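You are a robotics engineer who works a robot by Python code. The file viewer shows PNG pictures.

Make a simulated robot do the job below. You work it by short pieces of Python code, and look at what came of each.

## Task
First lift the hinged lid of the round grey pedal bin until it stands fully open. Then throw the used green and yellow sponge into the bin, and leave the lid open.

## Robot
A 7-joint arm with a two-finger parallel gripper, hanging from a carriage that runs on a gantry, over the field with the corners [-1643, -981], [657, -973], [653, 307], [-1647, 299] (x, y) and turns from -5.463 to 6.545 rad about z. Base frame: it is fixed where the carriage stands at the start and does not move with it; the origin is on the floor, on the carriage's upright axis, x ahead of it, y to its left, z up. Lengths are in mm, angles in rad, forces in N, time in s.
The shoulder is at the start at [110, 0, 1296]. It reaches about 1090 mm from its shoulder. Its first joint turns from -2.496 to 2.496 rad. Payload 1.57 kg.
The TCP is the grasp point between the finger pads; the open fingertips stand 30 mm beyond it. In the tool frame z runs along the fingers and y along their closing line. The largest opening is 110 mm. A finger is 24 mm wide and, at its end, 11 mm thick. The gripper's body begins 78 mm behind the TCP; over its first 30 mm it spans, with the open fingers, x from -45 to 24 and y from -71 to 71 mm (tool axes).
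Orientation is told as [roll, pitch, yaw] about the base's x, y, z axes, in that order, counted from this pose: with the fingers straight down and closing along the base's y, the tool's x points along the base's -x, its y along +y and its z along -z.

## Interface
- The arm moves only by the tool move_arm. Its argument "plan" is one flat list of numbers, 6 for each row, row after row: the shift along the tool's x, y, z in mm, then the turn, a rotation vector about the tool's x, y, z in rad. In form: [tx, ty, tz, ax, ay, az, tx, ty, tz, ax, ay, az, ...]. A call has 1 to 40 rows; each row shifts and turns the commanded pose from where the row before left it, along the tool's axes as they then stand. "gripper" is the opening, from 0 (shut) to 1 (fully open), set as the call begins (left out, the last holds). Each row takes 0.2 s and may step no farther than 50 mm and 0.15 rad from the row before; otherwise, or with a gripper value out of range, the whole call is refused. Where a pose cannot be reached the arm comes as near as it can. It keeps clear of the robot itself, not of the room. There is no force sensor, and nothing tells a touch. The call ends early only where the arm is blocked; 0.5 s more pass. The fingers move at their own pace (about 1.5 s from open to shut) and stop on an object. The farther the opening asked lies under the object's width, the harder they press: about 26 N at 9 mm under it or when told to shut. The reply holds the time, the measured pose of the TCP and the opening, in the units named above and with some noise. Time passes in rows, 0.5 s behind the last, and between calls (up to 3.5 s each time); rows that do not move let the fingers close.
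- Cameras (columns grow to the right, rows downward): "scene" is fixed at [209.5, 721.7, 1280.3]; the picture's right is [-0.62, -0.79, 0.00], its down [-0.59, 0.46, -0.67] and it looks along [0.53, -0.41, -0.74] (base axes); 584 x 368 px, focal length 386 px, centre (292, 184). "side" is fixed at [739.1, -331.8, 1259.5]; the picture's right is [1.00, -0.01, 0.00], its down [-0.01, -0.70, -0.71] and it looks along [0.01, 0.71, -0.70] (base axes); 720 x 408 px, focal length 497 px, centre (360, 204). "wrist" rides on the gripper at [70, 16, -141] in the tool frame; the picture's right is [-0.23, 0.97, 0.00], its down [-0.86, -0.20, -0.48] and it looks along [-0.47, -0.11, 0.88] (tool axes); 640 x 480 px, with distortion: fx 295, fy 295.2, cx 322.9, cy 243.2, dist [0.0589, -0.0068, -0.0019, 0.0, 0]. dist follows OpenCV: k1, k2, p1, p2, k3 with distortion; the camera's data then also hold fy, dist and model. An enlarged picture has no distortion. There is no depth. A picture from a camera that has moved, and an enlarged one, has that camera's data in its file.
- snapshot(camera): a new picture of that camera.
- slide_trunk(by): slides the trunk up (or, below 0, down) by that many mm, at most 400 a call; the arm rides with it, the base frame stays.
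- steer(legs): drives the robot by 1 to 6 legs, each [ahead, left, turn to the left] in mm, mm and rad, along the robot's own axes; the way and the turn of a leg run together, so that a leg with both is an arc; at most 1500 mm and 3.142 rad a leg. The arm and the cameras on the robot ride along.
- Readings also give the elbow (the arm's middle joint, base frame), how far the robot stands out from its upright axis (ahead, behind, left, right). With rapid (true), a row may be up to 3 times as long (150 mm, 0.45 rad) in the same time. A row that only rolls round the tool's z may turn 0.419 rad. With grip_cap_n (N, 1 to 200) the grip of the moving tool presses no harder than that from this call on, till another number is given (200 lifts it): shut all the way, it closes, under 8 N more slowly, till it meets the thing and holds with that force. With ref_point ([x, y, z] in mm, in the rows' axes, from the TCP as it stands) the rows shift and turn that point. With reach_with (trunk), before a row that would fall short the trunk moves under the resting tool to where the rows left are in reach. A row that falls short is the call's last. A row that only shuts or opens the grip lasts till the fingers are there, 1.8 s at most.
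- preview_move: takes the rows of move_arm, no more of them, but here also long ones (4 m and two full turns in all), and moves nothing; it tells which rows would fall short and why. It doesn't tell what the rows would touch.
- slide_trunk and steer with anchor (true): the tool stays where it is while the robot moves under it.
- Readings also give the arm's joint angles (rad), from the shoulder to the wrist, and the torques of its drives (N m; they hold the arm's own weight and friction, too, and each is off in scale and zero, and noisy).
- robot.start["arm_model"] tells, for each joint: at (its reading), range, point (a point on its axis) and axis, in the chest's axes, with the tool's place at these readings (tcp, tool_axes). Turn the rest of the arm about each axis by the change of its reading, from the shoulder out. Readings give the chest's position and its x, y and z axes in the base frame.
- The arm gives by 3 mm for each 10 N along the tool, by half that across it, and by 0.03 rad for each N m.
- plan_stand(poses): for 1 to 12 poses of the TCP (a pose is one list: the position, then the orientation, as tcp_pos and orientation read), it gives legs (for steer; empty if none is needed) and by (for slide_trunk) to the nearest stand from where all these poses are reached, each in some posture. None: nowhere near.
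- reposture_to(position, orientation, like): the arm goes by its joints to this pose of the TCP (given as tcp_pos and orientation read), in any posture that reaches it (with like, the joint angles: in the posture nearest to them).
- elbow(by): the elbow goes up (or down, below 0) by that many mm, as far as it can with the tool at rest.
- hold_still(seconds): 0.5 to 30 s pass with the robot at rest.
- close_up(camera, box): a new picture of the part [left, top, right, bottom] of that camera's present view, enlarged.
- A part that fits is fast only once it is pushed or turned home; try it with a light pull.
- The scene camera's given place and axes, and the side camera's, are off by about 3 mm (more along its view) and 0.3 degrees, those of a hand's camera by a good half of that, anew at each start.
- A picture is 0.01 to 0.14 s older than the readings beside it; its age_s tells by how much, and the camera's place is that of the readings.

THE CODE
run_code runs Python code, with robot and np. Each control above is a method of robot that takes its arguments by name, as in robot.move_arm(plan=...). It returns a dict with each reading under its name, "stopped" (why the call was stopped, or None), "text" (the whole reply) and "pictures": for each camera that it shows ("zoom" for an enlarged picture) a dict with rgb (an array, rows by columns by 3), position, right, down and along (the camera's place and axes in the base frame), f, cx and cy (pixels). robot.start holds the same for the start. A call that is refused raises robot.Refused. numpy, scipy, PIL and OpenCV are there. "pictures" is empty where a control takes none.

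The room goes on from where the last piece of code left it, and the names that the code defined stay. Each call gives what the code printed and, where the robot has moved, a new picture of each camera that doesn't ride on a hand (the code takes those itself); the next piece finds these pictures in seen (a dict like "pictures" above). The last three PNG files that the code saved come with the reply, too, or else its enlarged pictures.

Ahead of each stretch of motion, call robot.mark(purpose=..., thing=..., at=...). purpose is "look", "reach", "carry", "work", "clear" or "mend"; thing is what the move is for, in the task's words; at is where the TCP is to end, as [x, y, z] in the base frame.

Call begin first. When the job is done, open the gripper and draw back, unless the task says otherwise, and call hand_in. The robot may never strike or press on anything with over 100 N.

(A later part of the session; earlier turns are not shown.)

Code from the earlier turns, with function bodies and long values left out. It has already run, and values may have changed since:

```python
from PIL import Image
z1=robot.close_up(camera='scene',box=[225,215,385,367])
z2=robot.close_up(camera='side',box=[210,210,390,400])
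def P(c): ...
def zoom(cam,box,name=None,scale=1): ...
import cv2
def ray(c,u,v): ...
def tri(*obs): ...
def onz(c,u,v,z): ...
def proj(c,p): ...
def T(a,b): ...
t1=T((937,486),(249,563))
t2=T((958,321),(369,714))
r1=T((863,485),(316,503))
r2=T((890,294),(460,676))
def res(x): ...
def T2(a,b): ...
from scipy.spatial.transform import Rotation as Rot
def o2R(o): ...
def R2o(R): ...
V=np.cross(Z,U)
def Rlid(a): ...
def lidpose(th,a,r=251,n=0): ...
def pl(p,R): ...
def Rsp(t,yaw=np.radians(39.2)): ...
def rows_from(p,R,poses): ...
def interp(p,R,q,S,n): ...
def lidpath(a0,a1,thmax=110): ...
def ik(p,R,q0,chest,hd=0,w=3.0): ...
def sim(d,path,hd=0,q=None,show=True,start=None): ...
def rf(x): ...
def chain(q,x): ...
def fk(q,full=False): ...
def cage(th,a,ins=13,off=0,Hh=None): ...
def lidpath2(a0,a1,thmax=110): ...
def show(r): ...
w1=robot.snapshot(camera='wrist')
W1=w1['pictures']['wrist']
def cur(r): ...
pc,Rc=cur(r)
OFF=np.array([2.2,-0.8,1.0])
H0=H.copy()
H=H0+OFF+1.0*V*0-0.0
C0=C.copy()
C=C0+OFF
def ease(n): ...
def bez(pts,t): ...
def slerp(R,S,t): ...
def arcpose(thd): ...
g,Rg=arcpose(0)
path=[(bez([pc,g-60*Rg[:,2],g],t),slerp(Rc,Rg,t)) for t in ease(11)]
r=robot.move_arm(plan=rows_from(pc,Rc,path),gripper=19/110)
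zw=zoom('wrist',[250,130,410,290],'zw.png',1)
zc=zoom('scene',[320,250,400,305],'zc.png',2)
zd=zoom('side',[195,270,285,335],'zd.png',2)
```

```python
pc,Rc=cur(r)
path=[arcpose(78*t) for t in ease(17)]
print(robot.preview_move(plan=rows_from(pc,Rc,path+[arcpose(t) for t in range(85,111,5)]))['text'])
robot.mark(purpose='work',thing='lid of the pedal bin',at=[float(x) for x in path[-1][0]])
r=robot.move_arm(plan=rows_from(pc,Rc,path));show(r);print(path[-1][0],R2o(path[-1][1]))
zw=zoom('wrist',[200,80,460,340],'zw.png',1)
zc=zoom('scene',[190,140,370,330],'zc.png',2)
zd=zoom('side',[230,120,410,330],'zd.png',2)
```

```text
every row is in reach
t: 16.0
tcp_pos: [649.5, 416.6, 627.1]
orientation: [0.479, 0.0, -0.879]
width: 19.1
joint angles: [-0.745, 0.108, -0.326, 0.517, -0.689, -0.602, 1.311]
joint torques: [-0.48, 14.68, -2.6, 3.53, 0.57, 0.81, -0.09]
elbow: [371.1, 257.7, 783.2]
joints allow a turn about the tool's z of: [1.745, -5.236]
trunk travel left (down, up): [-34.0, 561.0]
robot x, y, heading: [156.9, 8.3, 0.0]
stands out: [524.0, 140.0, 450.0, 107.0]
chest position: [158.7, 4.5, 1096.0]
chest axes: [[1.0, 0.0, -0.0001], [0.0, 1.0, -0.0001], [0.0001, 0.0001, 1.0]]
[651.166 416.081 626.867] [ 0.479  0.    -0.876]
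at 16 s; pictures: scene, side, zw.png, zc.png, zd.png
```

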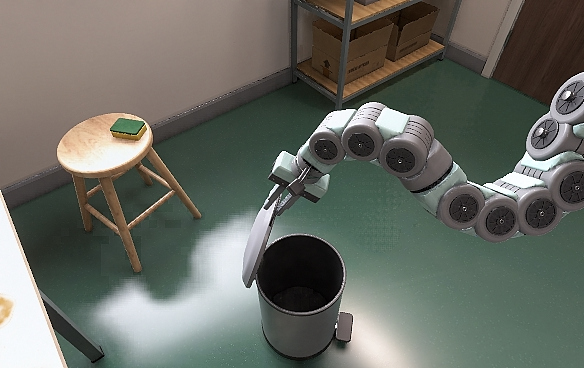

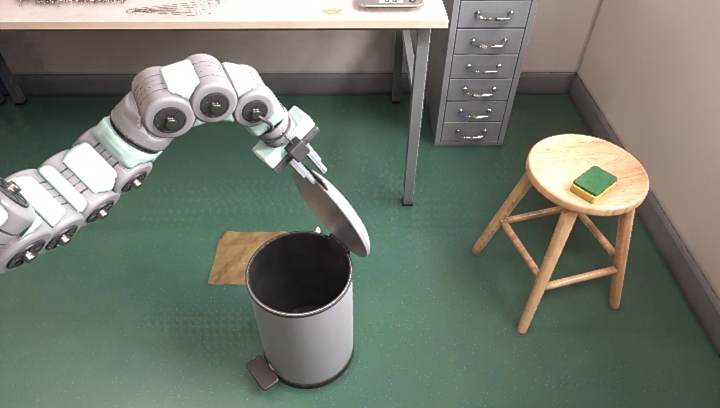

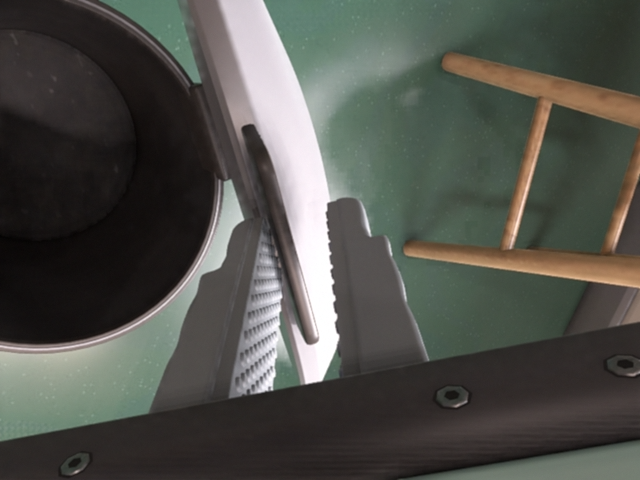

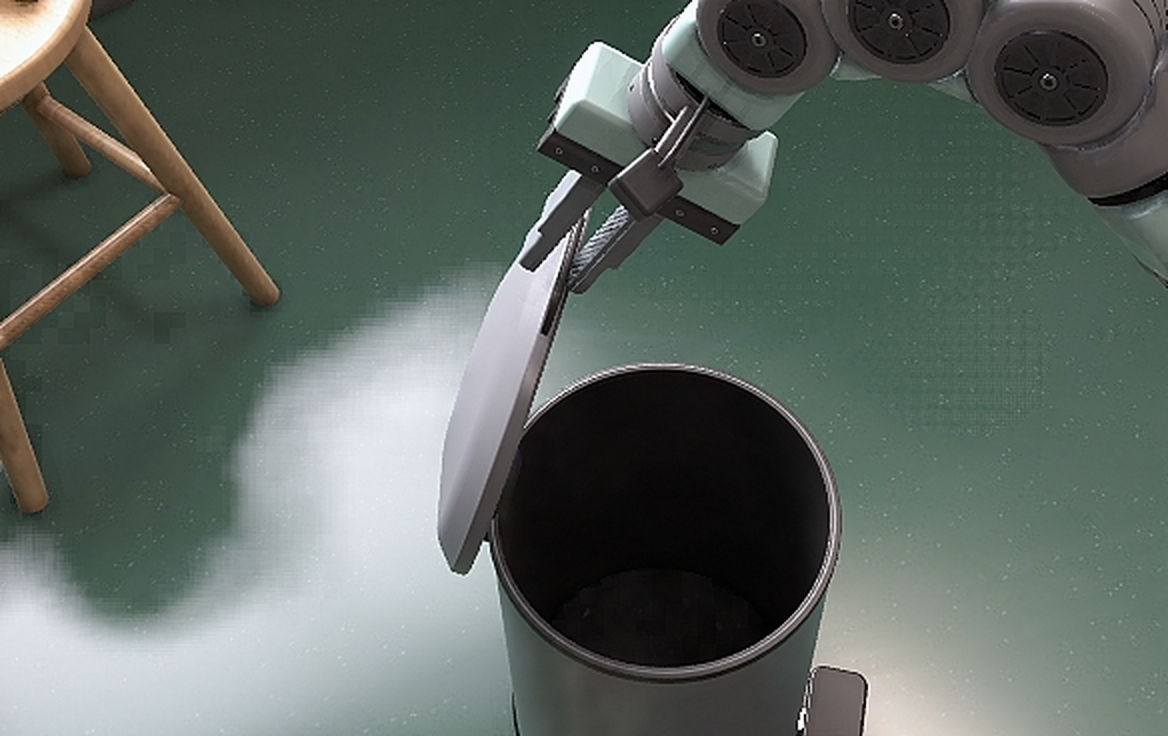

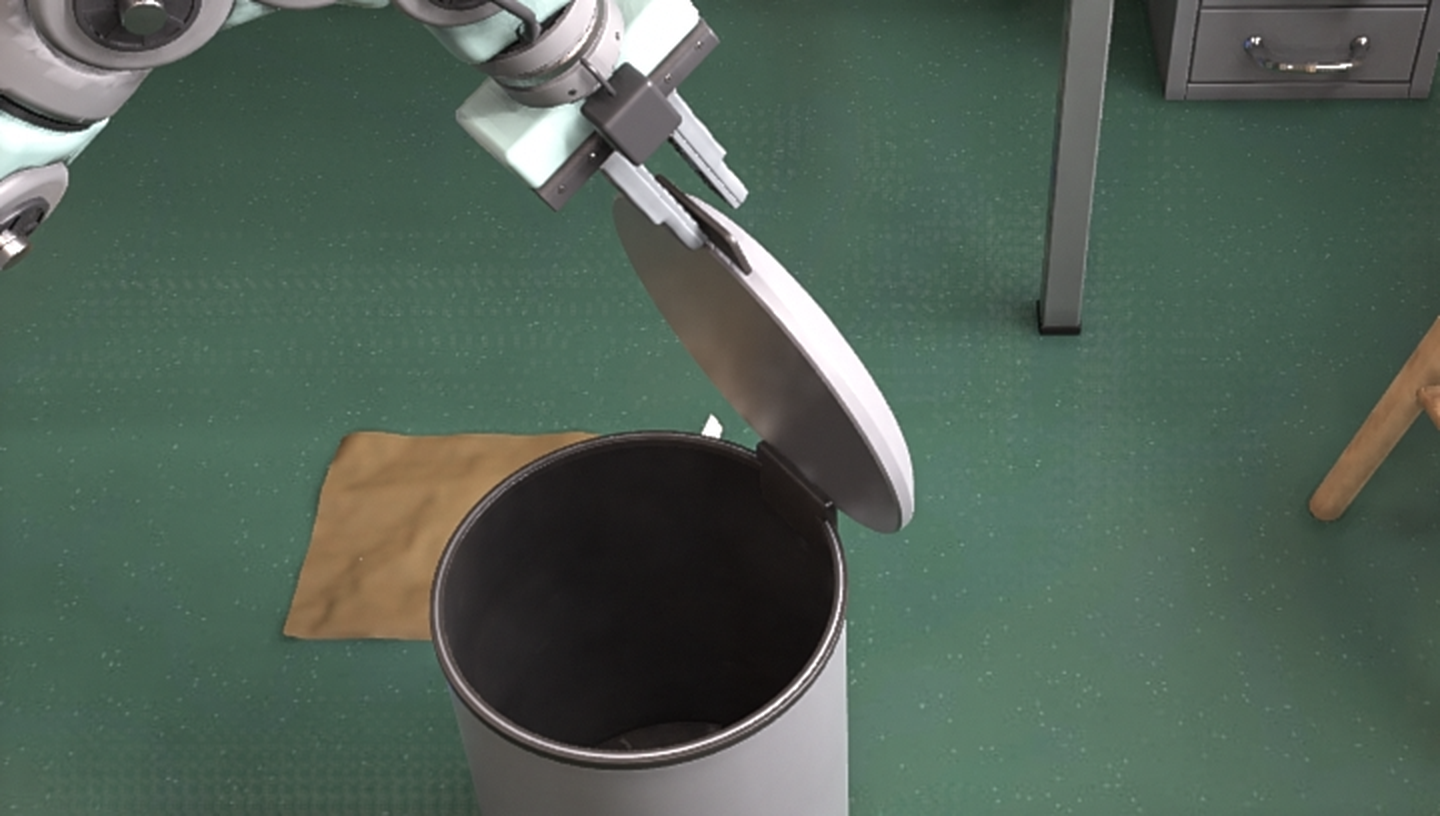

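```python
pc,Rc=cur(r)
zc=zoom('scene',[245,180,305,235],'zc.png',2)
zd=zoom('side',[285,155,355,205],'zd.png',2)
w2=robot.snapshot(camera='wrist')['pictures']['wrist']
zw=zoom('wrist',[260,130,400,280],'zw.png',2)
def lidpt(p,thd):
    return H0+Rot.from_rotvec(V*np.radians(thd)).as_matrix()@(p-H0)
for th in (75,76,77):
  for n,p in(('t1',t1),('t2',t2),('r1',r1),('r2',r2)):
    q=lidpt(p,th);print(th,n,q,proj(zc,q)*2,proj(zd,q)*2,proj(zw,q+OFF)*2)
for loc in((12,-9.5,30),(-12,-9.5,30),(12,9.5,30),(-12,9.5,30)):
    m=pc+Rc@np.array(loc);print(loc,proj(zc,m-OFF)*2,proj(zd,m-OFF)*2,proj(zw,m)*2)
```

```text
75 t1 [624.198 440.659 610.252] [603.38  518.893] [395.909 183.19 ] [375.263 267.099]
75 t2 [666.995 390.6   611.039] [690.983 209.695] [720.871 446.607] [578.259 923.006]
75 r1 [626.15  449.36  585.948] [558.134 626.391] [432.802 285.806] [333.726 148.729]
75 r2 [675.885 390.534 586.339] [662.947 270.266] [805.346 597.685] [544.481 844.294]
76 t1 [627.629 443.517 611.41 ] [576.257 509.86 ] [424.562 161.035] [429.838 251.063]
76 t2 [670.436 393.467 612.181] [665.125 201.063] [750.267 423.333] [623.472 907.998]
76 r1 [629.254 451.946 586.986] [534.036 618.428] [458.109 266.154] [377.553 136.115]
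76 r2 [678.994 393.124 587.367] [640.179 262.697] [831.348 576.873] [580.47  832.494]
77 t1 [631.074 446.388 612.489] [549.02  501.094] [453.322 139.354] [483.946 234.921]
77 t2 [673.892 396.346 613.245] [639.154 192.707] [779.747 400.539] [668.253 892.649]
77 r1 [632.371 454.543 587.953] [509.843 610.696] [483.516 246.912] [421.068 123.444]
77 r2 [682.117 395.725 588.324] [617.316 255.368] [857.428 556.474] [616.165 820.434]
(12, -9.5, 30) [587.288 467.327] [557.222 330.728] [459.733 429.6  ]
(-12, -9.5, 30) [621.728 356.841] [672.377 429.212] [522.17  652.839]
(12, 9.5, 30) [486.708 417.708] [662.037 220.298] [657.68  385.382]
(-12, 9.5, 30) [523.119 307.594] [778.382 317.169] [709.03  613.677]
at 16 s; pictures: zc.png, zd.png, zw.png
```

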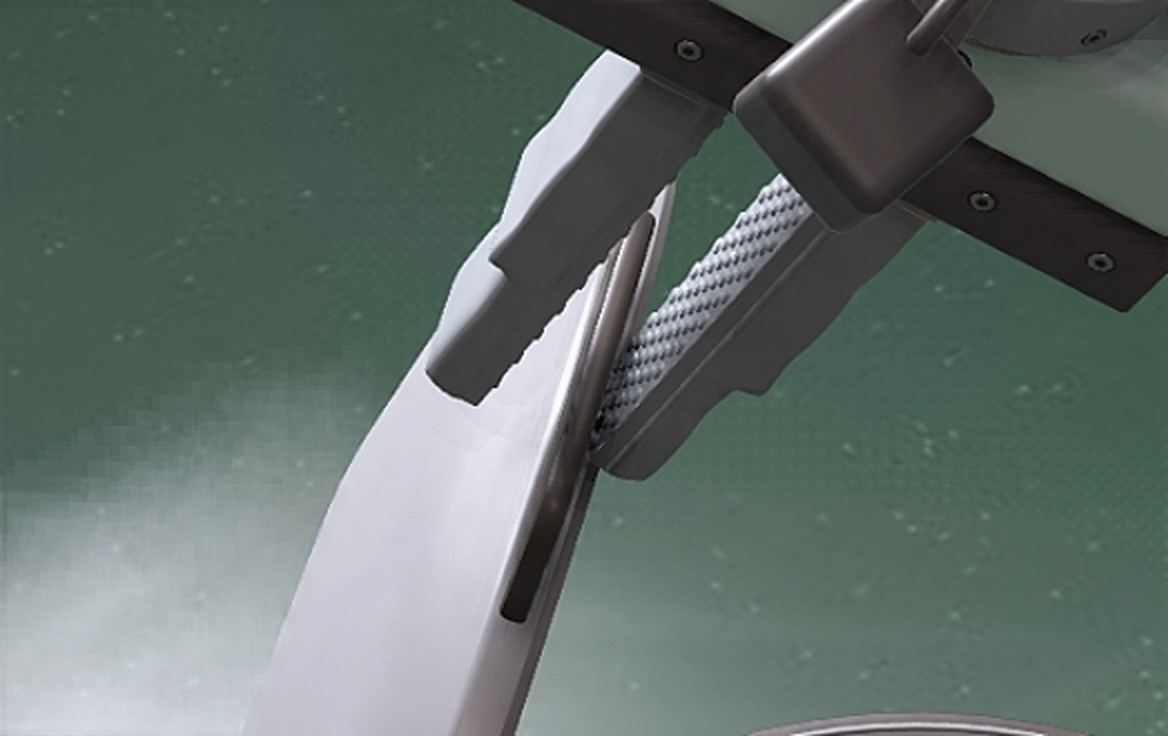

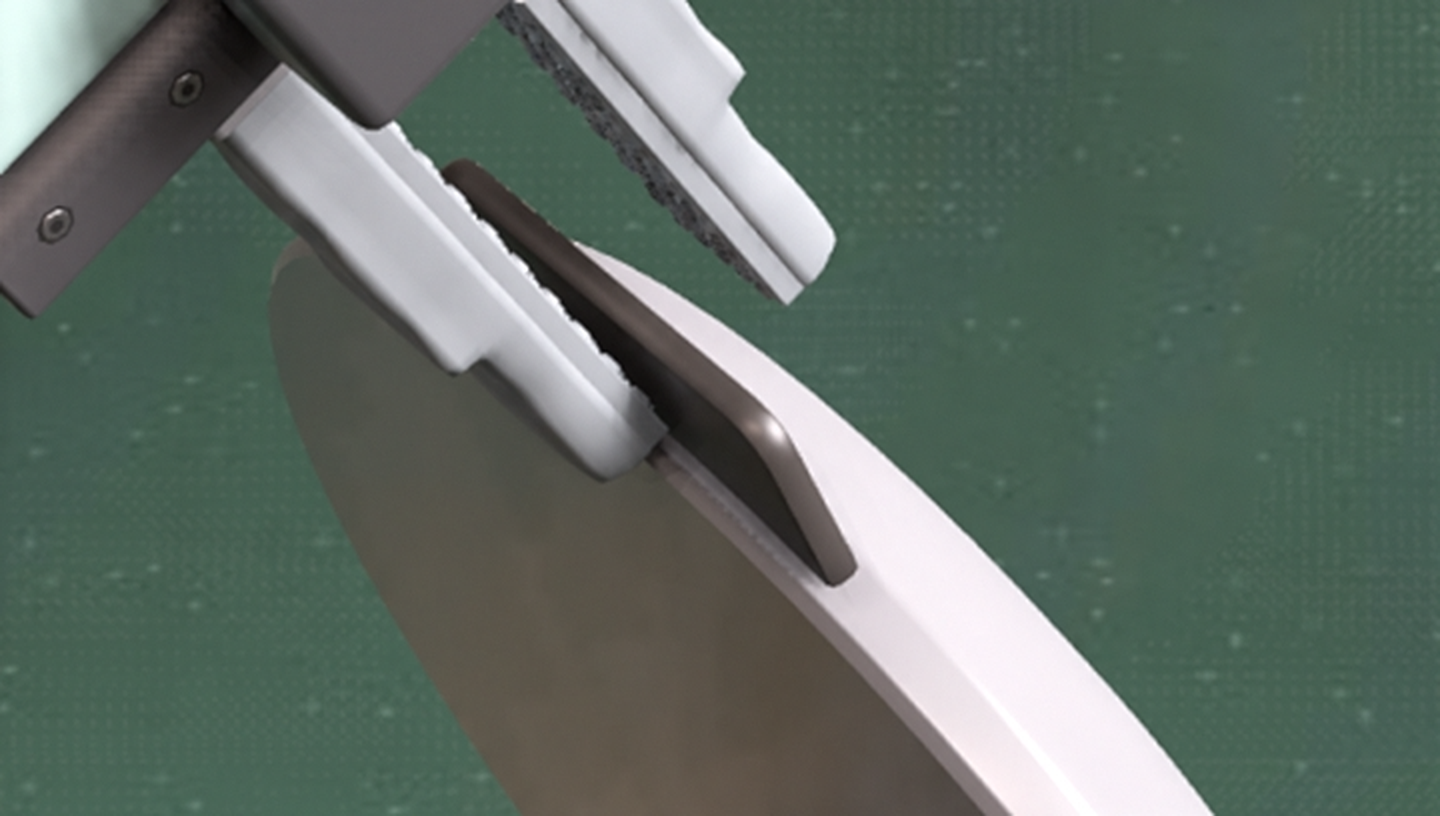

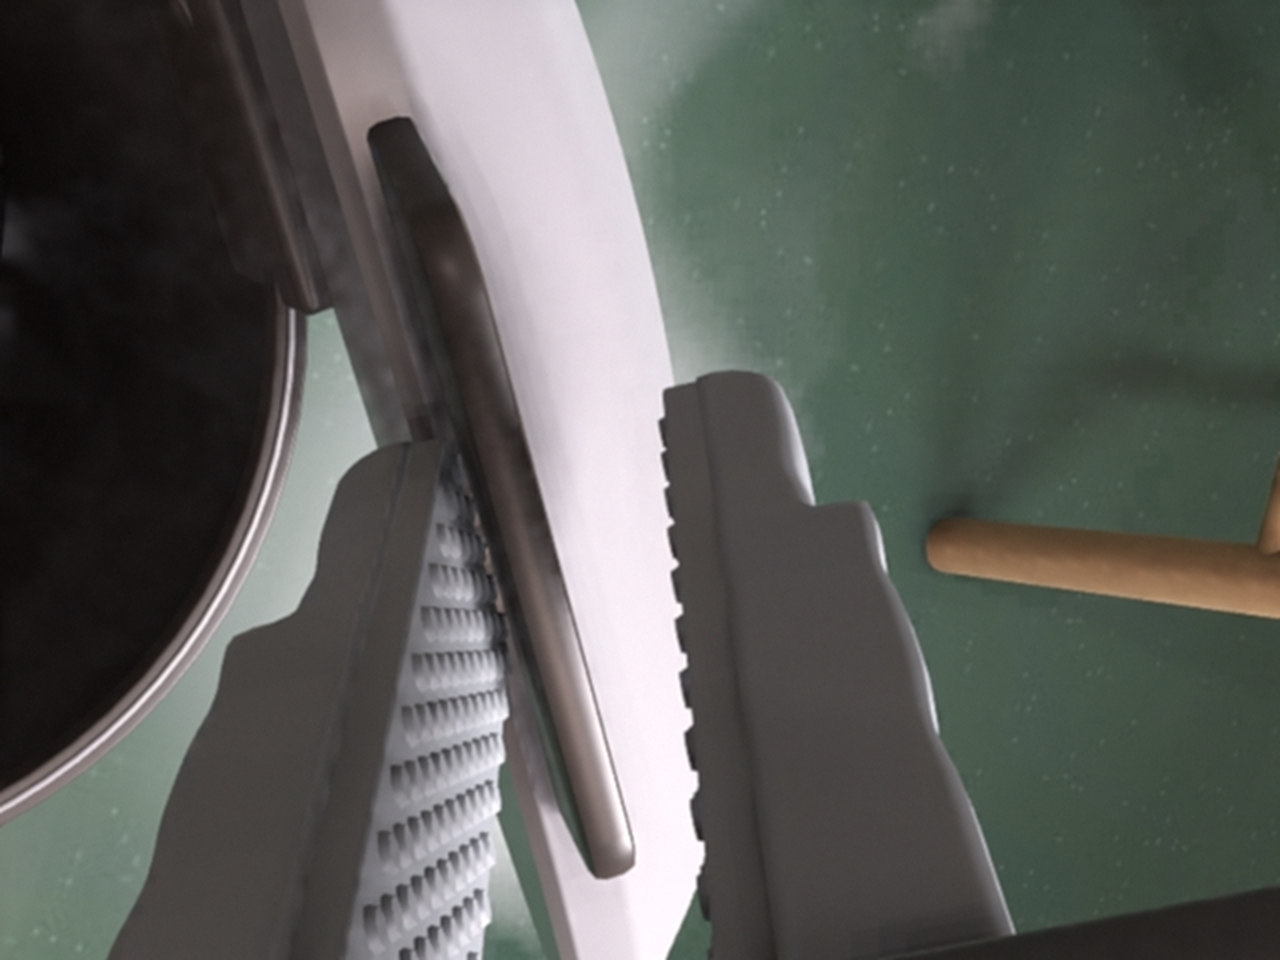

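```python
def arcpose2(thd,ins=13):
    a=20+60*thd/110;phi=np.radians(a-thd)
    return cage(np.radians(thd),np.radians(a),ins=ins,off=7.5*np.tan(phi))
path=[arcpose2(78+15*t,15-1.5*min(1,2*t)) for t in ease(6)]
robot.mark(purpose='work',thing='lid of the pedal bin',at=[float(x) for x in path[-1][0]])
r=robot.move_arm(plan=rows_from(pc,Rc,path));show(r);print(path[-1][0],R2o(path[-1][1]))
pc,Rc=cur(r)
zc=zoom('scene',[215,165,285,225],'zc.png',2)
zd=zoom('side',[300,135,380,195],'zd.png',2)
zw=zoom('wrist',[260,130,400,280],'zw.png',2)
for th in (91,92,93,94,95):
  for n,p in(('t2',t2),('r1',r1)):
    q=lidpt(p,th);print(th,n,q,proj(zc,q)*2,proj(zd,q)*2,proj(zw,q+OFF)*2)
```

```text
t: 17.7
tcp_pos: [706.4, 460.1, 634.6]
orientation: [0.337, 0.001, -0.868]
width: 18.8
joint angles: [-0.49, 0.211, -0.37, 0.374, -0.653, -0.604, 1.443]
joint torques: [-0.42, 16.8, -4.34, 3.74, 0.19, 0.38, -0.08]
elbow: [461.3, 288.1, 826.7]
joints allow a turn about the tool's z of: [1.571, -4.887]
trunk travel left (down, up): [-34.0, 561.0]
robot x, y, heading: [156.9, 8.3, 0.0]
stands out: [585.0, 140.0, 508.0, 103.0]
chest position: [157.7, 3.7, 1098.0]
chest axes: [[1.0, 0.0, -0.0001], [0.0, 1.0, 0.0], [0.0001, 0.0, 1.0]]
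[704.35  460.393 634.751] [ 0.336  0.    -0.876]
91 t2 [723.231 437.454 619.78 ] [604.148 281.848] [842.255 385.742] [616.712 887.53 ]
91 r1 [676.886 491.632 593.944] [509.293 668.389] [550.301 292.168] [343.235 119.485]
92 t2 [726.78  440.411 619.644] [580.283 278.373] [866.424 373.502] [659.921 869.877]
92 r1 [680.09  494.301 593.828] [487.134 664.82 ] [571.503 281.855] [386.117 106.525]
93 t2 [730.327 443.367 619.427] [556.511 275.193] [890.476 361.746] [702.332 852.059]
93 r1 [683.291 496.968 593.639] [465.065 661.502] [592.631 271.952] [428.339  93.627]
94 t2 [733.871 446.319 619.129] [532.845 272.308] [914.399 350.476] [743.9   834.103]
94 r1 [686.489 499.633 593.377] [443.096 658.435] [613.675 262.462] [469.854  80.808]
95 t2 [737.411 449.268 618.752] [509.297 269.72 ] [938.184 339.693] [784.582 816.036]
95 r1 [689.684 502.294 593.043] [421.238 655.62 ] [634.627 253.385] [510.619  68.083]
at 18 s; pictures: scene, side, zc.png, zd.png, zw.png
```

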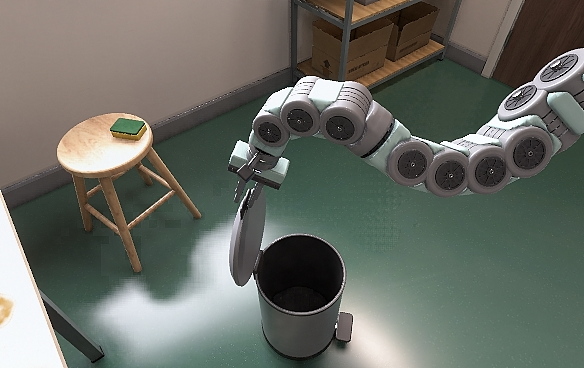

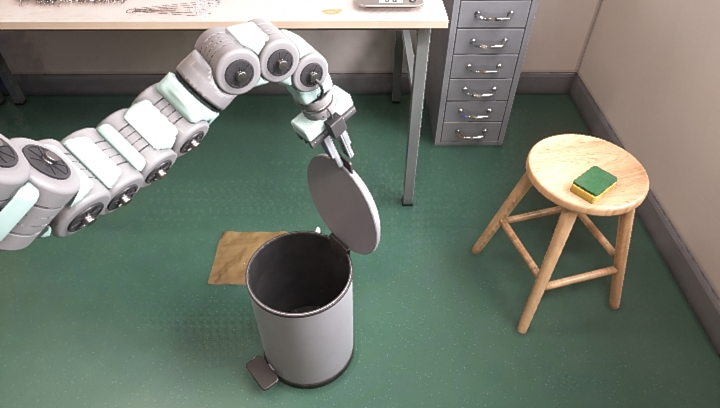

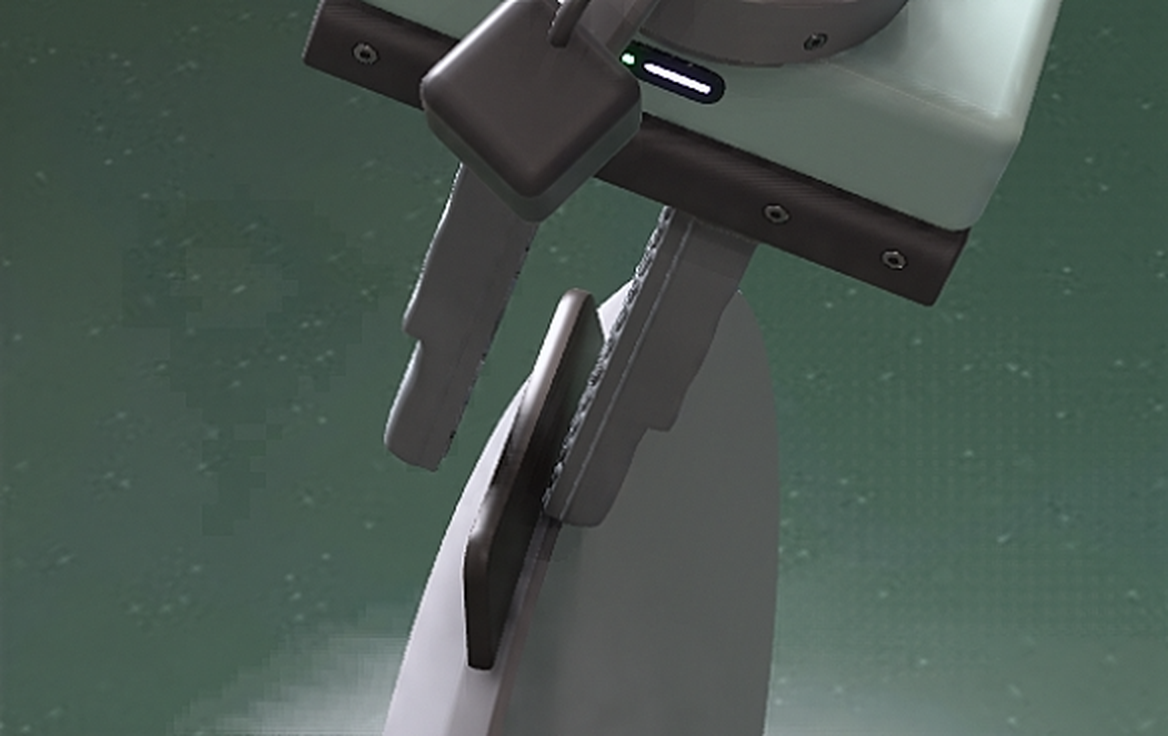

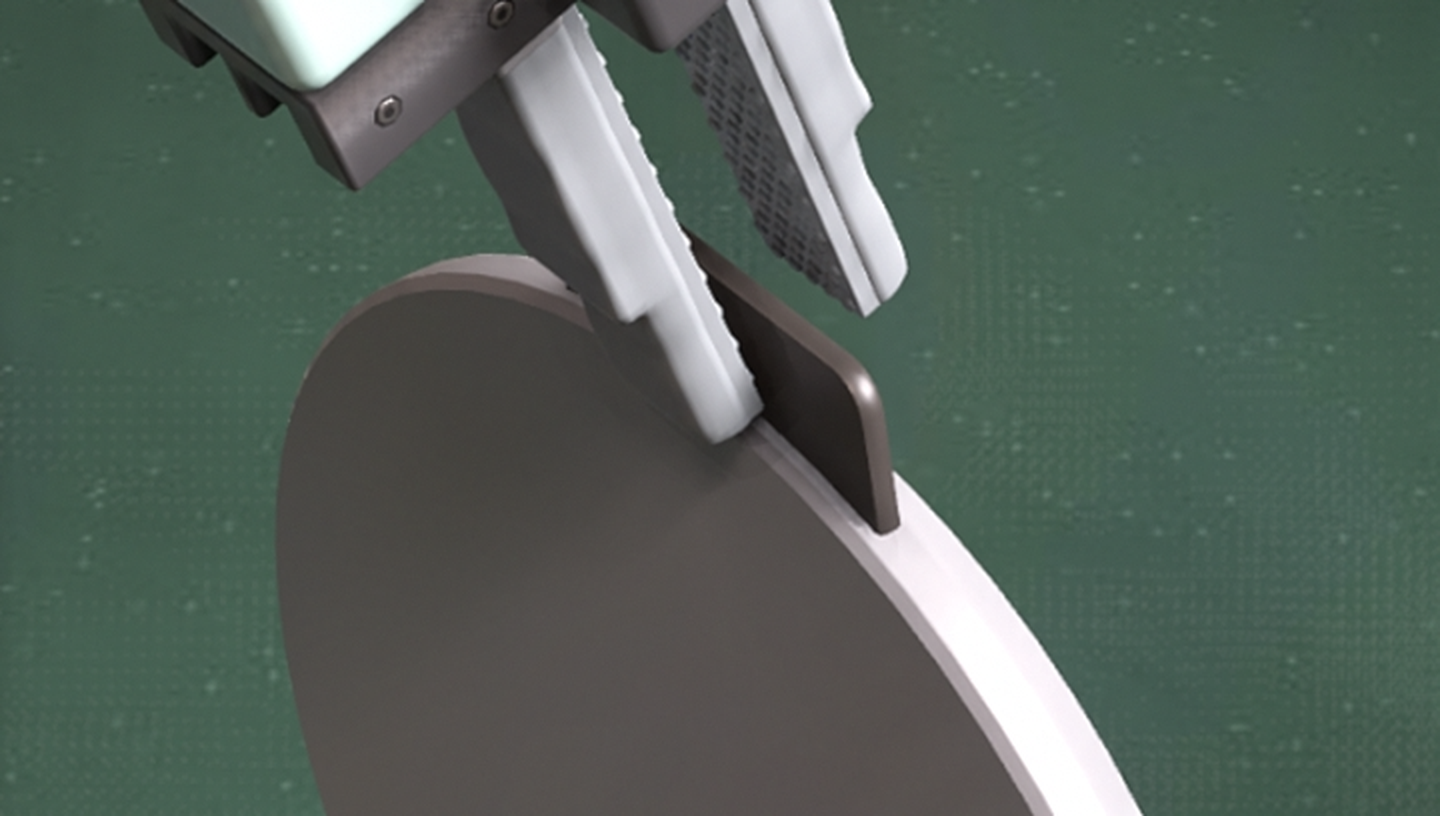

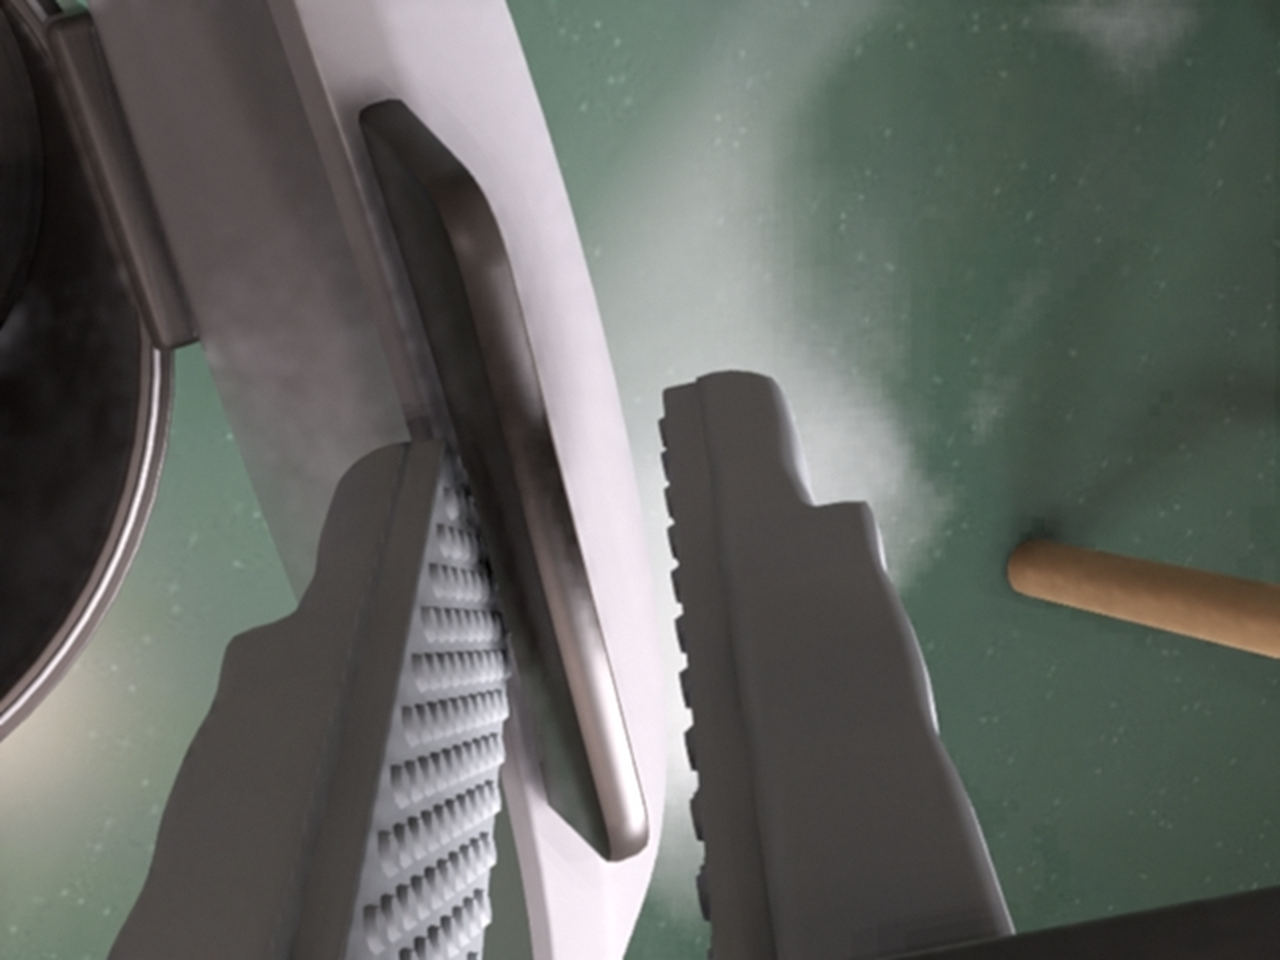

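```python
Z1=z1['pictures']['zoom'];Z2=z2['pictures']['zoom']
def binshift():
    a=zoom('scene',[225,215,385,367]);b=zoom('side',[210,210,390,400])
    out=[]
    for new,old,(x0,y0,x1,y1) in ((a,Z1,(355,228,420,315)),(b,Z2,(235,305,325,395)),(b,Z2,(330,330,490,395))):
        T_=cv2.cvtColor(old['rgb'][y0:y1,x0:x1],cv2.COLOR_RGB2GRAY).astype(np.float32)
        I_=cv2.cvtColor(new['rgb'][y0:y1,x0:x1],cv2.COLOR_RGB2GRAY).astype(np.float32)
        M=np.eye(2,3,dtype=np.float32)
        try:
            cc,M=cv2.findTransformECC(T_,I_,M,cv2.MOTION_TRANSLATION);out.append((round(cc,3),M[:,2].round(2)))
        except Exception as e: out.append('fail')
    return out,a,b
o_,a,b=binshift();print(o_)
Image.fromarray(np.hstack([Z2['rgb'][:,200:520],b['rgb'][:,200:520]])).resize((1280,816)).save('cmp.png')
zh=zoom('side',[315,220,375,270],'zh.png',2)
zi=zoom('scene',[230,240,290,295],'zi.png',2)
```

```text
[(1.0, array([-0.03,  0.02], dtype=float32)), (0.998, array([-0.,  0.], dtype=float32)), (0.999, array([ 0.01, -0.02], dtype=float32))]
at 18 s; pictures: cmp.png, zh.png, zi.png
```

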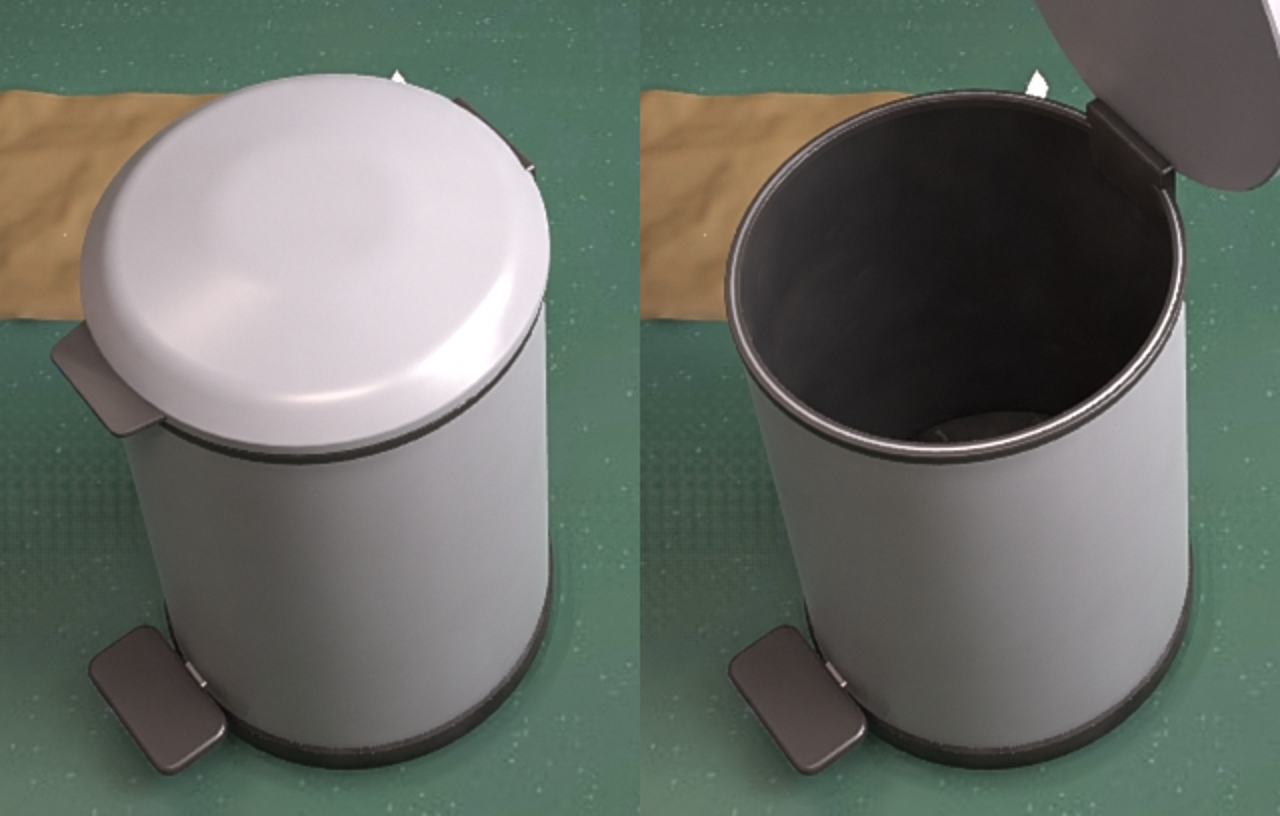

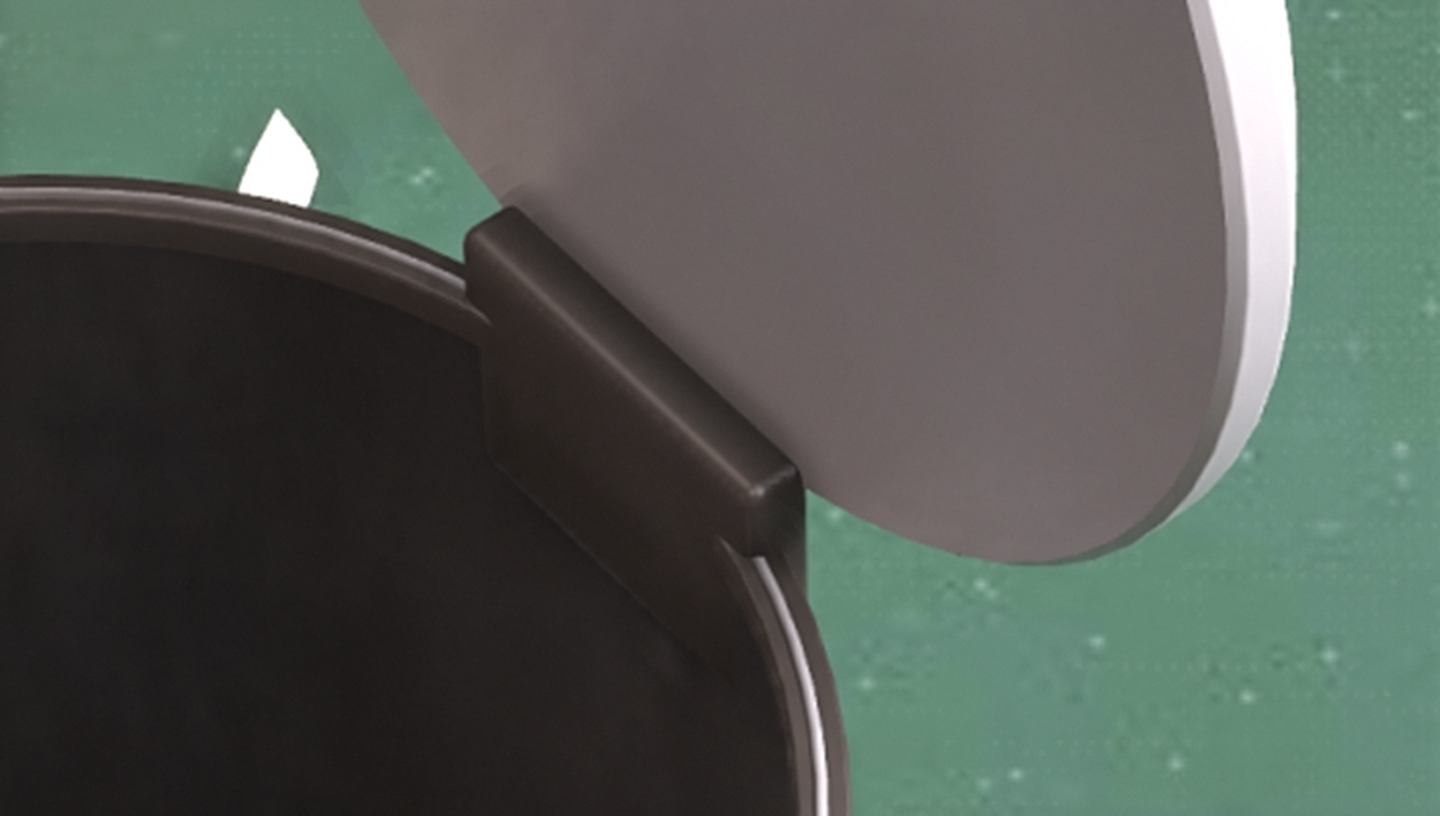

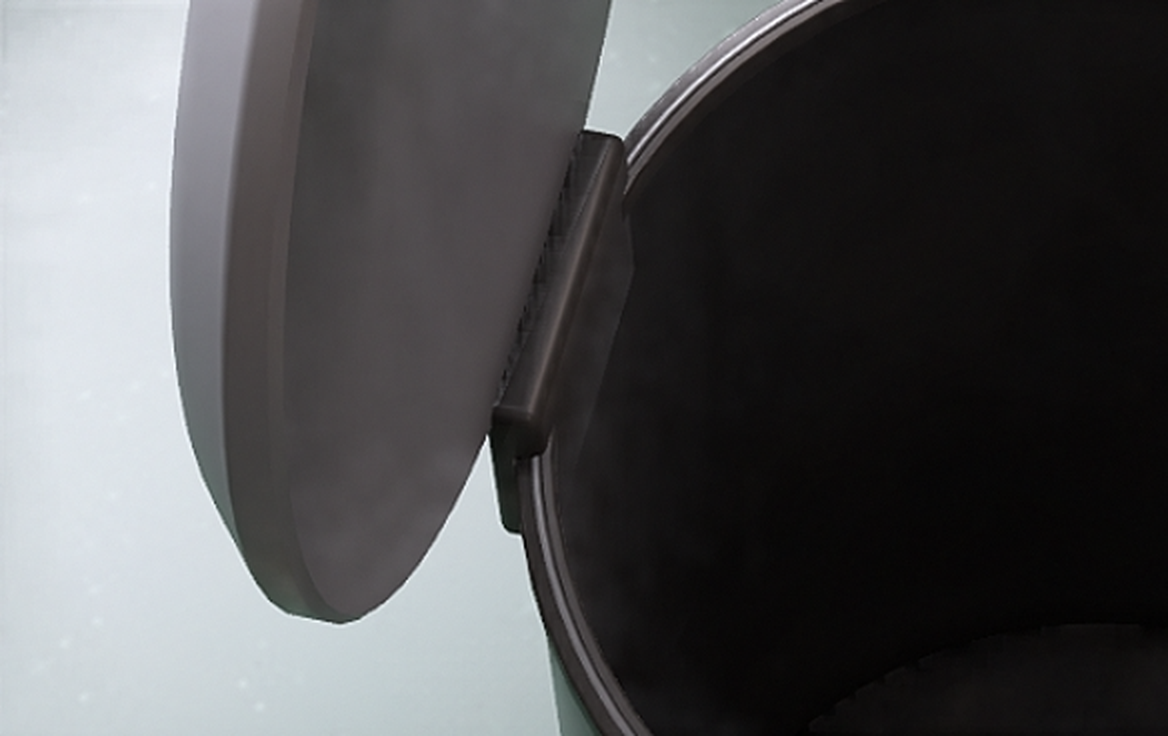

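```python
path=[arcpose2(93+8*t,13) for t in ease(5)]
print(robot.preview_move(plan=rows_from(pc,Rc,path+[arcpose2(t) for t in (105,110,113)]))['text'])
robot.mark(purpose='work',thing='lid of the pedal bin',at=[float(x) for x in path[-1][0]])
r=robot.move_arm(plan=rows_from(pc,Rc,path));show(r);print(path[-1][0],R2o(path[-1][1]))
pc,Rc=cur(r)
print(binshift()[0])
zc=zoom('scene',[200,160,270,220],'zc.png',2)
zd=zoom('side',[315,130,395,190],'zd.png',2)
zw=zoom('wrist',[260,130,400,280],'zw.png',2)
for th in (98,99,100,101,102,103):
  for n,p in(('t2',t2),('r1',r1)):
    q=lidpt(p,th);print(th,n,q,proj(zc,q)*2,proj(zd,q)*2,proj(zw,q+OFF)*2)
```

```text
every row is in reach
t: 19.4
tcp_pos: [730.2, 484.5, 631.0]
orientation: [0.249, -0.001, -0.878]
width: 20.5
joint angles: [-0.372, 0.288, -0.368, 0.262, -0.518, -0.583, 1.623]
joint torques: [0.06, 21.66, -4.79, 12.39, -0.12, 5.04, -0.06]
elbow: [522.1, 294.4, 862.6]
joints allow a turn about the tool's z of: [1.396, -5.061]
trunk travel left (down, up): [-34.0, 561.0]
robot x, y, heading: [156.9, 8.3, 0.0]
stands out: [615.0, 141.0, 541.0, 101.0]
chest position: [156.6, 4.1, 1097.6]
chest axes: [[1.0, 0.0, -0.0007], [0.0, 1.0, -0.0006], [0.0007, 0.0006, 1.0]]
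[732.849 484.137 631.322] [ 0.26   0.    -0.876]
[(0.991, array([-0.42, -1.58], dtype=float32)), (0.98, array([-0.12, -2.59], dtype=float32)), (0.981, array([ 0.18, -1.34], dtype=float32))]
98 t2 [747.991 458.083 617.136] [623.469 325.136] [804.61  378.287] [620.249 918.494]
98 r1 [699.233 510.25  591.606] [540.43  710.094] [492.843 296.65 ] [334.096 155.709]
99 t2 [751.501 461.008 616.438] [600.503 323.734] [827.743 369.469] [662.753 899.72 ]
99 r1 [702.401 512.89  590.982] [519.118 708.293] [513.341 289.24 ] [376.678 142.102]
100 t2 [755.001 463.924 615.66 ] [577.71  322.629] [850.69  361.142] [704.384 880.816]
100 r1 [705.561 515.523 590.287] [497.966 706.745] [533.705 282.249] [418.524 128.575]
101 t2 [758.491 466.832 614.803] [555.101 321.819] [873.442 353.307] [745.102 861.812]
101 r1 [708.711 518.147 589.52 ] [476.986 705.451] [553.926 275.677] [459.591 115.144]
102 t2 [761.969 469.729 613.866] [532.686 321.304] [895.99  345.964] [784.867 842.734]
102 r1 [711.85  520.763 588.681] [456.186 704.41 ] [573.999 269.523] [499.84  101.827]
103 t2 [765.433 472.616 612.851] [510.475 321.082] [918.327 339.112] [823.647 823.611]
103 r1 [714.977 523.368 587.772] [435.575 703.621] [593.914 263.788] [539.232  88.637]
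at 19 s; pictures: scene, side, zc.png, zd.png, zw.png
```

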